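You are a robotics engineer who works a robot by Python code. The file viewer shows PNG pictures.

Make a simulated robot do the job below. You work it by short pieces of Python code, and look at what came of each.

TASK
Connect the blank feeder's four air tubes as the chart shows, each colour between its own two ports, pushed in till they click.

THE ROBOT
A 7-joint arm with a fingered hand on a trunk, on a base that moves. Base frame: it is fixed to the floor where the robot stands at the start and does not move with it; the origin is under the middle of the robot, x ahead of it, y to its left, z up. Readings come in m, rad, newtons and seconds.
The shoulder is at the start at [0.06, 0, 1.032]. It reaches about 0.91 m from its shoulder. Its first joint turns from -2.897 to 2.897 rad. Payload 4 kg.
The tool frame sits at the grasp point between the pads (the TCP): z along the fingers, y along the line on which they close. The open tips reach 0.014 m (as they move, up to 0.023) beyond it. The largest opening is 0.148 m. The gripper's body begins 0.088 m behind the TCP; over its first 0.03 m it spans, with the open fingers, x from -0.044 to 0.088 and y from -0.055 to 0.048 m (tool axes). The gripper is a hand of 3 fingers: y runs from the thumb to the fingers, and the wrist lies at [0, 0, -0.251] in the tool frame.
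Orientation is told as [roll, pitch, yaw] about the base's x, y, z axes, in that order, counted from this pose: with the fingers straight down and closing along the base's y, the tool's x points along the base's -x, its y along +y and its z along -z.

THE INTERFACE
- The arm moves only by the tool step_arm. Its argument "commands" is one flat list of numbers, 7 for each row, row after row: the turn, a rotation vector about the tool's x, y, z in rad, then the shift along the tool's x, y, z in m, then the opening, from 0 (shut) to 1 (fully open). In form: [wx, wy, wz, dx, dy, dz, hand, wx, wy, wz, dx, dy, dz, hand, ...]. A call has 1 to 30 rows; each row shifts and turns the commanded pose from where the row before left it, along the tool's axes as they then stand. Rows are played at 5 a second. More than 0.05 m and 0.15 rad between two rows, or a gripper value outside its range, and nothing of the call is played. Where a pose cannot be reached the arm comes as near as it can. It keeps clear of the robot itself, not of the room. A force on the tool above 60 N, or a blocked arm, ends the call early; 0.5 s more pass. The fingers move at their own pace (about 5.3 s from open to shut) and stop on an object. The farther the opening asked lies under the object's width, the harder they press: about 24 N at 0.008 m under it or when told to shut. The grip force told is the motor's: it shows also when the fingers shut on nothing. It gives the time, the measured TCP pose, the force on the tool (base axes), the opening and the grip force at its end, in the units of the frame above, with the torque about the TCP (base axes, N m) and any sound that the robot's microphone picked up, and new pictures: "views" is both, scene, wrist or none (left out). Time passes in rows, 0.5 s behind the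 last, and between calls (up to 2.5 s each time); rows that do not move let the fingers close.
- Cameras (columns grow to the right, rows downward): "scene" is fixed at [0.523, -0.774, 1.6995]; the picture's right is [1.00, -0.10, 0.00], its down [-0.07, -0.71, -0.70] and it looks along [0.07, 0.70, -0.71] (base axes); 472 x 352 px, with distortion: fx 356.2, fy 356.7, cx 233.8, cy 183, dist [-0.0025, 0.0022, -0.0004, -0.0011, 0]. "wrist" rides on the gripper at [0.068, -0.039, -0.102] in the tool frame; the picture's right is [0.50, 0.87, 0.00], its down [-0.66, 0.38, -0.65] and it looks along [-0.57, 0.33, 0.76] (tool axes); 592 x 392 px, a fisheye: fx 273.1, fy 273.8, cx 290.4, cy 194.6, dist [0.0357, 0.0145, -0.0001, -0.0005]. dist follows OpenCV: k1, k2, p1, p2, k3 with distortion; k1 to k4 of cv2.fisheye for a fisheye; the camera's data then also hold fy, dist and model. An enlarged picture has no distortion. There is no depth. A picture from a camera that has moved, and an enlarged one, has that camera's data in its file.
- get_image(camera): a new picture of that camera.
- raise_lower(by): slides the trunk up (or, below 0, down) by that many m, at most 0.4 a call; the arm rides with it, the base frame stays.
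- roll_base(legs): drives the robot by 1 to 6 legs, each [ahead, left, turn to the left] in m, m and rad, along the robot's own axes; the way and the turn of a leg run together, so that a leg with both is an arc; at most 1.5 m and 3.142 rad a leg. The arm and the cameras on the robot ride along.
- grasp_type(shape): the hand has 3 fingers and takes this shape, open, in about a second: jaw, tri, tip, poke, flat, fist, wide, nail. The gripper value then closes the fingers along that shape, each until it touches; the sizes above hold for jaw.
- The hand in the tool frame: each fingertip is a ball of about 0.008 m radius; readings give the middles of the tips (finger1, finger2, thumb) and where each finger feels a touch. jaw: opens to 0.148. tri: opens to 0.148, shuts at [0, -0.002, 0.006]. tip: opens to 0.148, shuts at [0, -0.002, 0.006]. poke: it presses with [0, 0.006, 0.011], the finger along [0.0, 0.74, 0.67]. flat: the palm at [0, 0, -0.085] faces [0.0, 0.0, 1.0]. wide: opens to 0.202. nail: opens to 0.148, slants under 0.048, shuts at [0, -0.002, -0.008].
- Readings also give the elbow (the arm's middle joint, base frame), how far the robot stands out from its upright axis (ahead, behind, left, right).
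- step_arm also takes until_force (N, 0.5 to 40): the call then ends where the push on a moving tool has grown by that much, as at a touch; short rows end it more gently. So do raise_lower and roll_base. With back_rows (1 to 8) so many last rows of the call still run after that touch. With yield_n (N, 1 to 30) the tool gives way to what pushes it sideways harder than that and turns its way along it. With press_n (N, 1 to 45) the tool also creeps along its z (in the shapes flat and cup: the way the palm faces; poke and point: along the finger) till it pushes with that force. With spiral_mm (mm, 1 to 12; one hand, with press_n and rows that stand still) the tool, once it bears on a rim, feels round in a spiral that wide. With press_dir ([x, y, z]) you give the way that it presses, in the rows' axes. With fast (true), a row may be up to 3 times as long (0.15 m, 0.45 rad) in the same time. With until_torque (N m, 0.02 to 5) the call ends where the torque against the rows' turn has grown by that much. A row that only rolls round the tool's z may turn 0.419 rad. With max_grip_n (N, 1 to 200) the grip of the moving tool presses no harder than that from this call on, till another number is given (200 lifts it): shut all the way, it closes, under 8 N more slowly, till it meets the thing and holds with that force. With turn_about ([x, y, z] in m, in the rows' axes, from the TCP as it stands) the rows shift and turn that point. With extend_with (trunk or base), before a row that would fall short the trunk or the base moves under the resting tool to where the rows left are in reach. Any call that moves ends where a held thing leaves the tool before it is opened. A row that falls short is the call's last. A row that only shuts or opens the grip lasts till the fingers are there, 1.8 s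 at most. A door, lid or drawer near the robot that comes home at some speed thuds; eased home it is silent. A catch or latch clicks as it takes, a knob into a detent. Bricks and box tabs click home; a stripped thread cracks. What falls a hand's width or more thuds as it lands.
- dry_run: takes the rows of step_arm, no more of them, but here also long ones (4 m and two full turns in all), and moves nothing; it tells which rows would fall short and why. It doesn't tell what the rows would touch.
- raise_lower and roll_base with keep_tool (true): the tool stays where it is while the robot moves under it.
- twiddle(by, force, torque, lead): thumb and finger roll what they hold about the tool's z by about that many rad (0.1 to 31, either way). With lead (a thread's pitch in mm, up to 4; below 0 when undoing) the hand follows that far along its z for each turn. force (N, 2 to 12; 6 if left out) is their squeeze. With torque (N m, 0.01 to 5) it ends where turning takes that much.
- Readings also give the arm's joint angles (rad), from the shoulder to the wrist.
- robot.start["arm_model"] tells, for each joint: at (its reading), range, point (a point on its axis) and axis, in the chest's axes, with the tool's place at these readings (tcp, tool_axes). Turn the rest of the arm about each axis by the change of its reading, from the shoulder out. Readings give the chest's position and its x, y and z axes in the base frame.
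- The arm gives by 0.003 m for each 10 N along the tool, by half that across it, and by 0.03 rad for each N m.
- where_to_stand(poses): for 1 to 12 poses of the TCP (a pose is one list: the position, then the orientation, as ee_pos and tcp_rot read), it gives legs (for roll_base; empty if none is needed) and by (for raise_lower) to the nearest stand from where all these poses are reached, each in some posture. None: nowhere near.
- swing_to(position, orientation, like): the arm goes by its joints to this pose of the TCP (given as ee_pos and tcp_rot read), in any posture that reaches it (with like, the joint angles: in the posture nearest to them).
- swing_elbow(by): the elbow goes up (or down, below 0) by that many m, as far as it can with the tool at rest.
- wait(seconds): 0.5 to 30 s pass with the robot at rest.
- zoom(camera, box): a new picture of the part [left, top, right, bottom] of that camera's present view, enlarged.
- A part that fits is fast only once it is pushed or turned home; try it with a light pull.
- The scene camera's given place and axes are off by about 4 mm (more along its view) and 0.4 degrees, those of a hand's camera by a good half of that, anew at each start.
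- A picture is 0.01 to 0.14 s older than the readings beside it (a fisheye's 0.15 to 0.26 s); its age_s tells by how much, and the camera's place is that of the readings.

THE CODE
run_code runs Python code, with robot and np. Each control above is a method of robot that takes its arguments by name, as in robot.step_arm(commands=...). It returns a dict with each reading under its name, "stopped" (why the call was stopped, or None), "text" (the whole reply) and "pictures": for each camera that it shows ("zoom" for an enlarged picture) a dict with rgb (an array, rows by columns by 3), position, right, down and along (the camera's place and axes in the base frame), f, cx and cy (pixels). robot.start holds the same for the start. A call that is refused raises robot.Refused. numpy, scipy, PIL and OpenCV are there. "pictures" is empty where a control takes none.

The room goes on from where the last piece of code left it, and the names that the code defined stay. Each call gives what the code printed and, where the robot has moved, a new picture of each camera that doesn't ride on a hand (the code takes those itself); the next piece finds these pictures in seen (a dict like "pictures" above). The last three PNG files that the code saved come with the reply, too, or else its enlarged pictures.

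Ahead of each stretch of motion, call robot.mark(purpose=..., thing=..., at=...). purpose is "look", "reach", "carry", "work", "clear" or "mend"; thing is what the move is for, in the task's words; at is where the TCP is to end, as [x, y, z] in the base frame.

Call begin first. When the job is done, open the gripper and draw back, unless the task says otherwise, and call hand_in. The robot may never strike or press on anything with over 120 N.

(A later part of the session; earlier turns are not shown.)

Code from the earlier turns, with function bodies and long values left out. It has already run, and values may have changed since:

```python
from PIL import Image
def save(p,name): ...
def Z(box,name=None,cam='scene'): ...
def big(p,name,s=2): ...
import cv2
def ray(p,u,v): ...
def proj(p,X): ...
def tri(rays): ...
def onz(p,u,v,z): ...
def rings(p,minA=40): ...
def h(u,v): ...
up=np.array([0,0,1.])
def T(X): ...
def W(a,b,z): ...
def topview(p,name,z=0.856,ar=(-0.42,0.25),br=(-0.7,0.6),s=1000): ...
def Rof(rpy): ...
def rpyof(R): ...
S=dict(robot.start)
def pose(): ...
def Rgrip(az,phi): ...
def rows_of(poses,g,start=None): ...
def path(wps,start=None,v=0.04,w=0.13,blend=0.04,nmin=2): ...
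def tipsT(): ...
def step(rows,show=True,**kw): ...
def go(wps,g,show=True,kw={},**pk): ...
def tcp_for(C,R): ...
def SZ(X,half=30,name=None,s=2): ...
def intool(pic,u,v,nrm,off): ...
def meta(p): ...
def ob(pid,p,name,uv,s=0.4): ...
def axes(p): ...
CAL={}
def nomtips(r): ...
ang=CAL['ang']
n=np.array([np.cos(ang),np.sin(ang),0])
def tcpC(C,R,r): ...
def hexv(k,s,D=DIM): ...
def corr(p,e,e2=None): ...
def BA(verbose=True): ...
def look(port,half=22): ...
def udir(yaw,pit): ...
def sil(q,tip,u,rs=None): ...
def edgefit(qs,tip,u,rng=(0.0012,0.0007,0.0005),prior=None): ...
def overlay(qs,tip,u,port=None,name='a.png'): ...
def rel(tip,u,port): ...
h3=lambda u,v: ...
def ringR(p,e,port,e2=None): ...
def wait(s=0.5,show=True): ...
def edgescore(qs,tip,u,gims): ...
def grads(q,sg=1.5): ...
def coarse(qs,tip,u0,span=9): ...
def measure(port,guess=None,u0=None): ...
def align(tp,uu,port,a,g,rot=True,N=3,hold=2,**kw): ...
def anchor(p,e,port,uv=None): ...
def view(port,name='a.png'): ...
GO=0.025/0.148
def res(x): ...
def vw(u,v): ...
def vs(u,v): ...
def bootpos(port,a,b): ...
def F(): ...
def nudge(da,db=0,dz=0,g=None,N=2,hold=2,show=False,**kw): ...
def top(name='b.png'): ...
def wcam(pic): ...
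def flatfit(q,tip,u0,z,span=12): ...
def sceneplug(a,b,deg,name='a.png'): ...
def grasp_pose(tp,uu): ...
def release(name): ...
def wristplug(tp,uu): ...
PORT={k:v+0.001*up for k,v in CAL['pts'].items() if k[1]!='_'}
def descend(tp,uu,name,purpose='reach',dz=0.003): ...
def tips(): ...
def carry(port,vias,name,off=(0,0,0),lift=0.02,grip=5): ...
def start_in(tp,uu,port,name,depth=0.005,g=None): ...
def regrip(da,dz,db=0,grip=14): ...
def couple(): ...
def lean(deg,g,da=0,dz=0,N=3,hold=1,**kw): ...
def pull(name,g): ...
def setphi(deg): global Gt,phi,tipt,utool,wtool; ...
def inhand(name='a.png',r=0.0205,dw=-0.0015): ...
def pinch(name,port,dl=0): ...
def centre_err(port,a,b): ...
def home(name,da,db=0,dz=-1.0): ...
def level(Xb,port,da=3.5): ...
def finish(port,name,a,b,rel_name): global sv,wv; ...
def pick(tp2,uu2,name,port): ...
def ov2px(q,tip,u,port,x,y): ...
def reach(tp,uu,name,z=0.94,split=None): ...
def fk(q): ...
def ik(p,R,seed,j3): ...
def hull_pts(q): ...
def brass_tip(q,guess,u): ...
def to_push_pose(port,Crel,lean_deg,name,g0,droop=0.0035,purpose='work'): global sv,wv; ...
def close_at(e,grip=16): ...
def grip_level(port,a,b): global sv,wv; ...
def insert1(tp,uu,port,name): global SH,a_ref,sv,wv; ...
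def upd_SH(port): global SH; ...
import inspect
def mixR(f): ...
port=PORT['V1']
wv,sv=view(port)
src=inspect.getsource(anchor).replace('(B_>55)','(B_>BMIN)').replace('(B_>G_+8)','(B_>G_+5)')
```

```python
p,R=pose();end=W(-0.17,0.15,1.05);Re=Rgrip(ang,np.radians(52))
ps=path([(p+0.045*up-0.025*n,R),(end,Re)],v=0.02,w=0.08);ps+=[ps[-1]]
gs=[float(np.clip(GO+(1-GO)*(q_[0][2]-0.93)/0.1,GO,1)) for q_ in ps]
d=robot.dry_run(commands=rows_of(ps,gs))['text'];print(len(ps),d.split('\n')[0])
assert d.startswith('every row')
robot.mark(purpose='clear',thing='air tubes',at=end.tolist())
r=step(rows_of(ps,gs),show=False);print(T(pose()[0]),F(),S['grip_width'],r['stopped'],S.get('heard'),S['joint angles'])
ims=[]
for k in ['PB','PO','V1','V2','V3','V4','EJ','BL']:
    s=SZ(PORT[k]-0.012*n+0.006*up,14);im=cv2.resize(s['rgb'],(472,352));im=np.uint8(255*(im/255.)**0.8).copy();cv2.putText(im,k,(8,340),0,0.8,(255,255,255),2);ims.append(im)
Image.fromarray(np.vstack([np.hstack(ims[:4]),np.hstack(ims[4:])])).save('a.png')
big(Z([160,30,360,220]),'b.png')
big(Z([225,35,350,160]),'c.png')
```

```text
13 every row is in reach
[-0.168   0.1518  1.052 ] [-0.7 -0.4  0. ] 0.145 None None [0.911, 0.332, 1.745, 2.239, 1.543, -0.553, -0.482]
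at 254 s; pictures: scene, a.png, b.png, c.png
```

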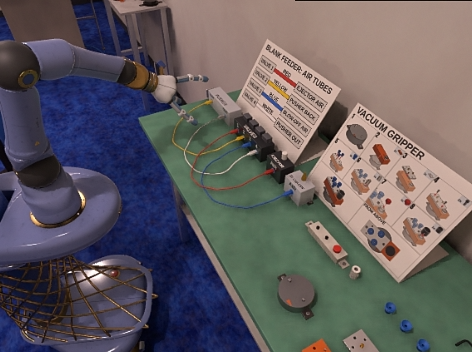

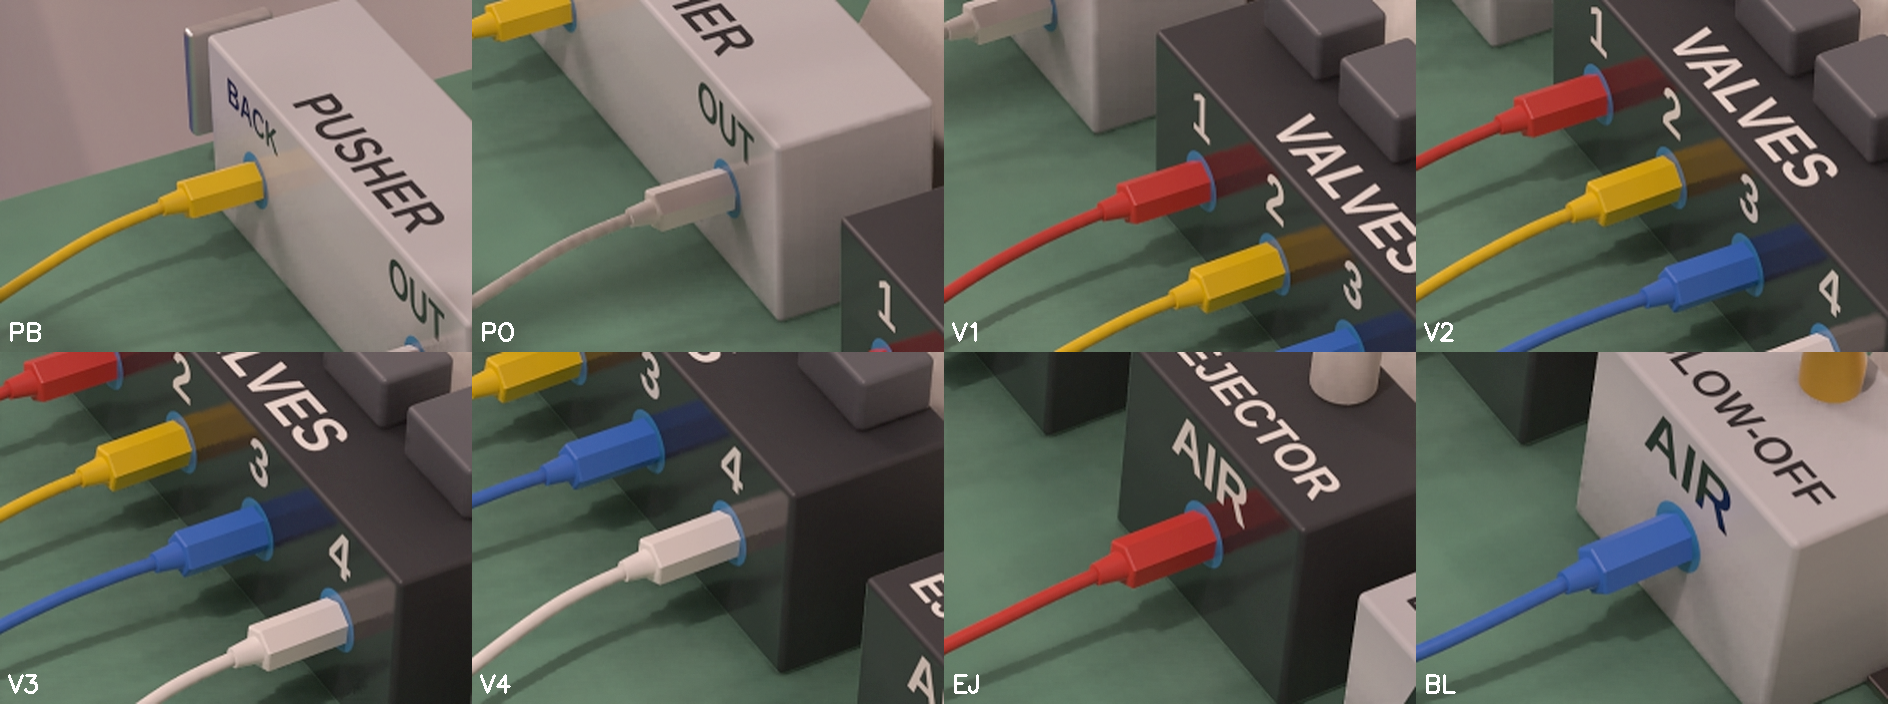

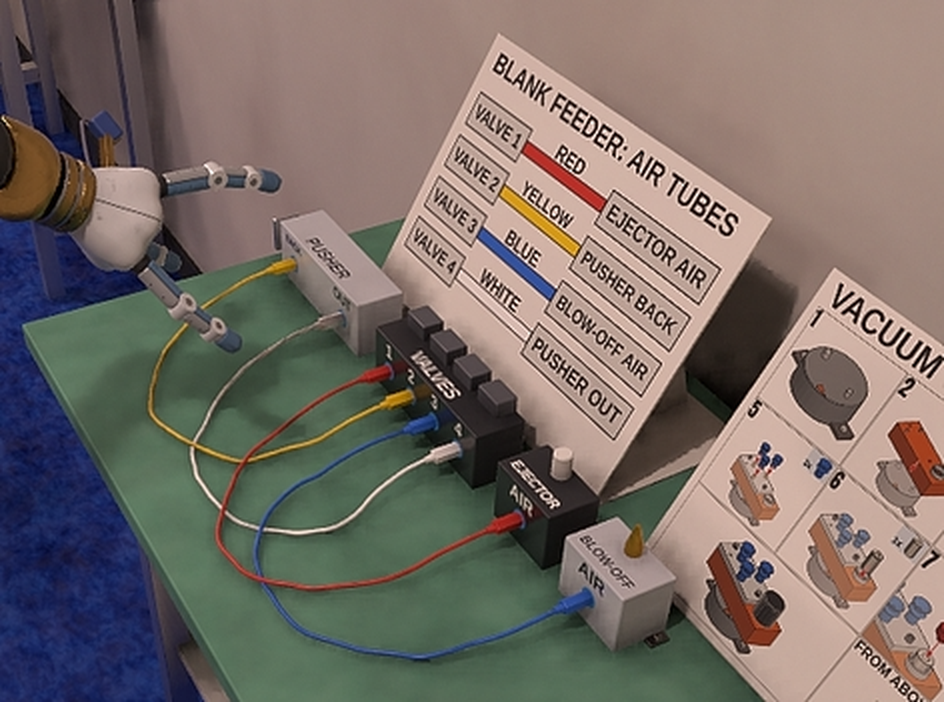

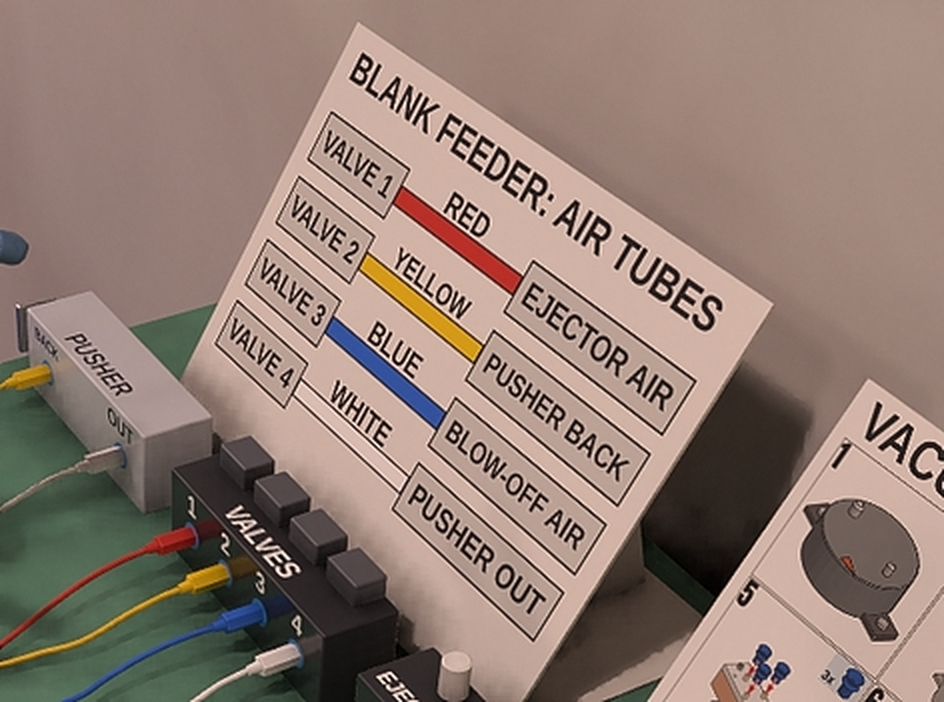

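Request:
hand_in()

```text
Handed in.
```

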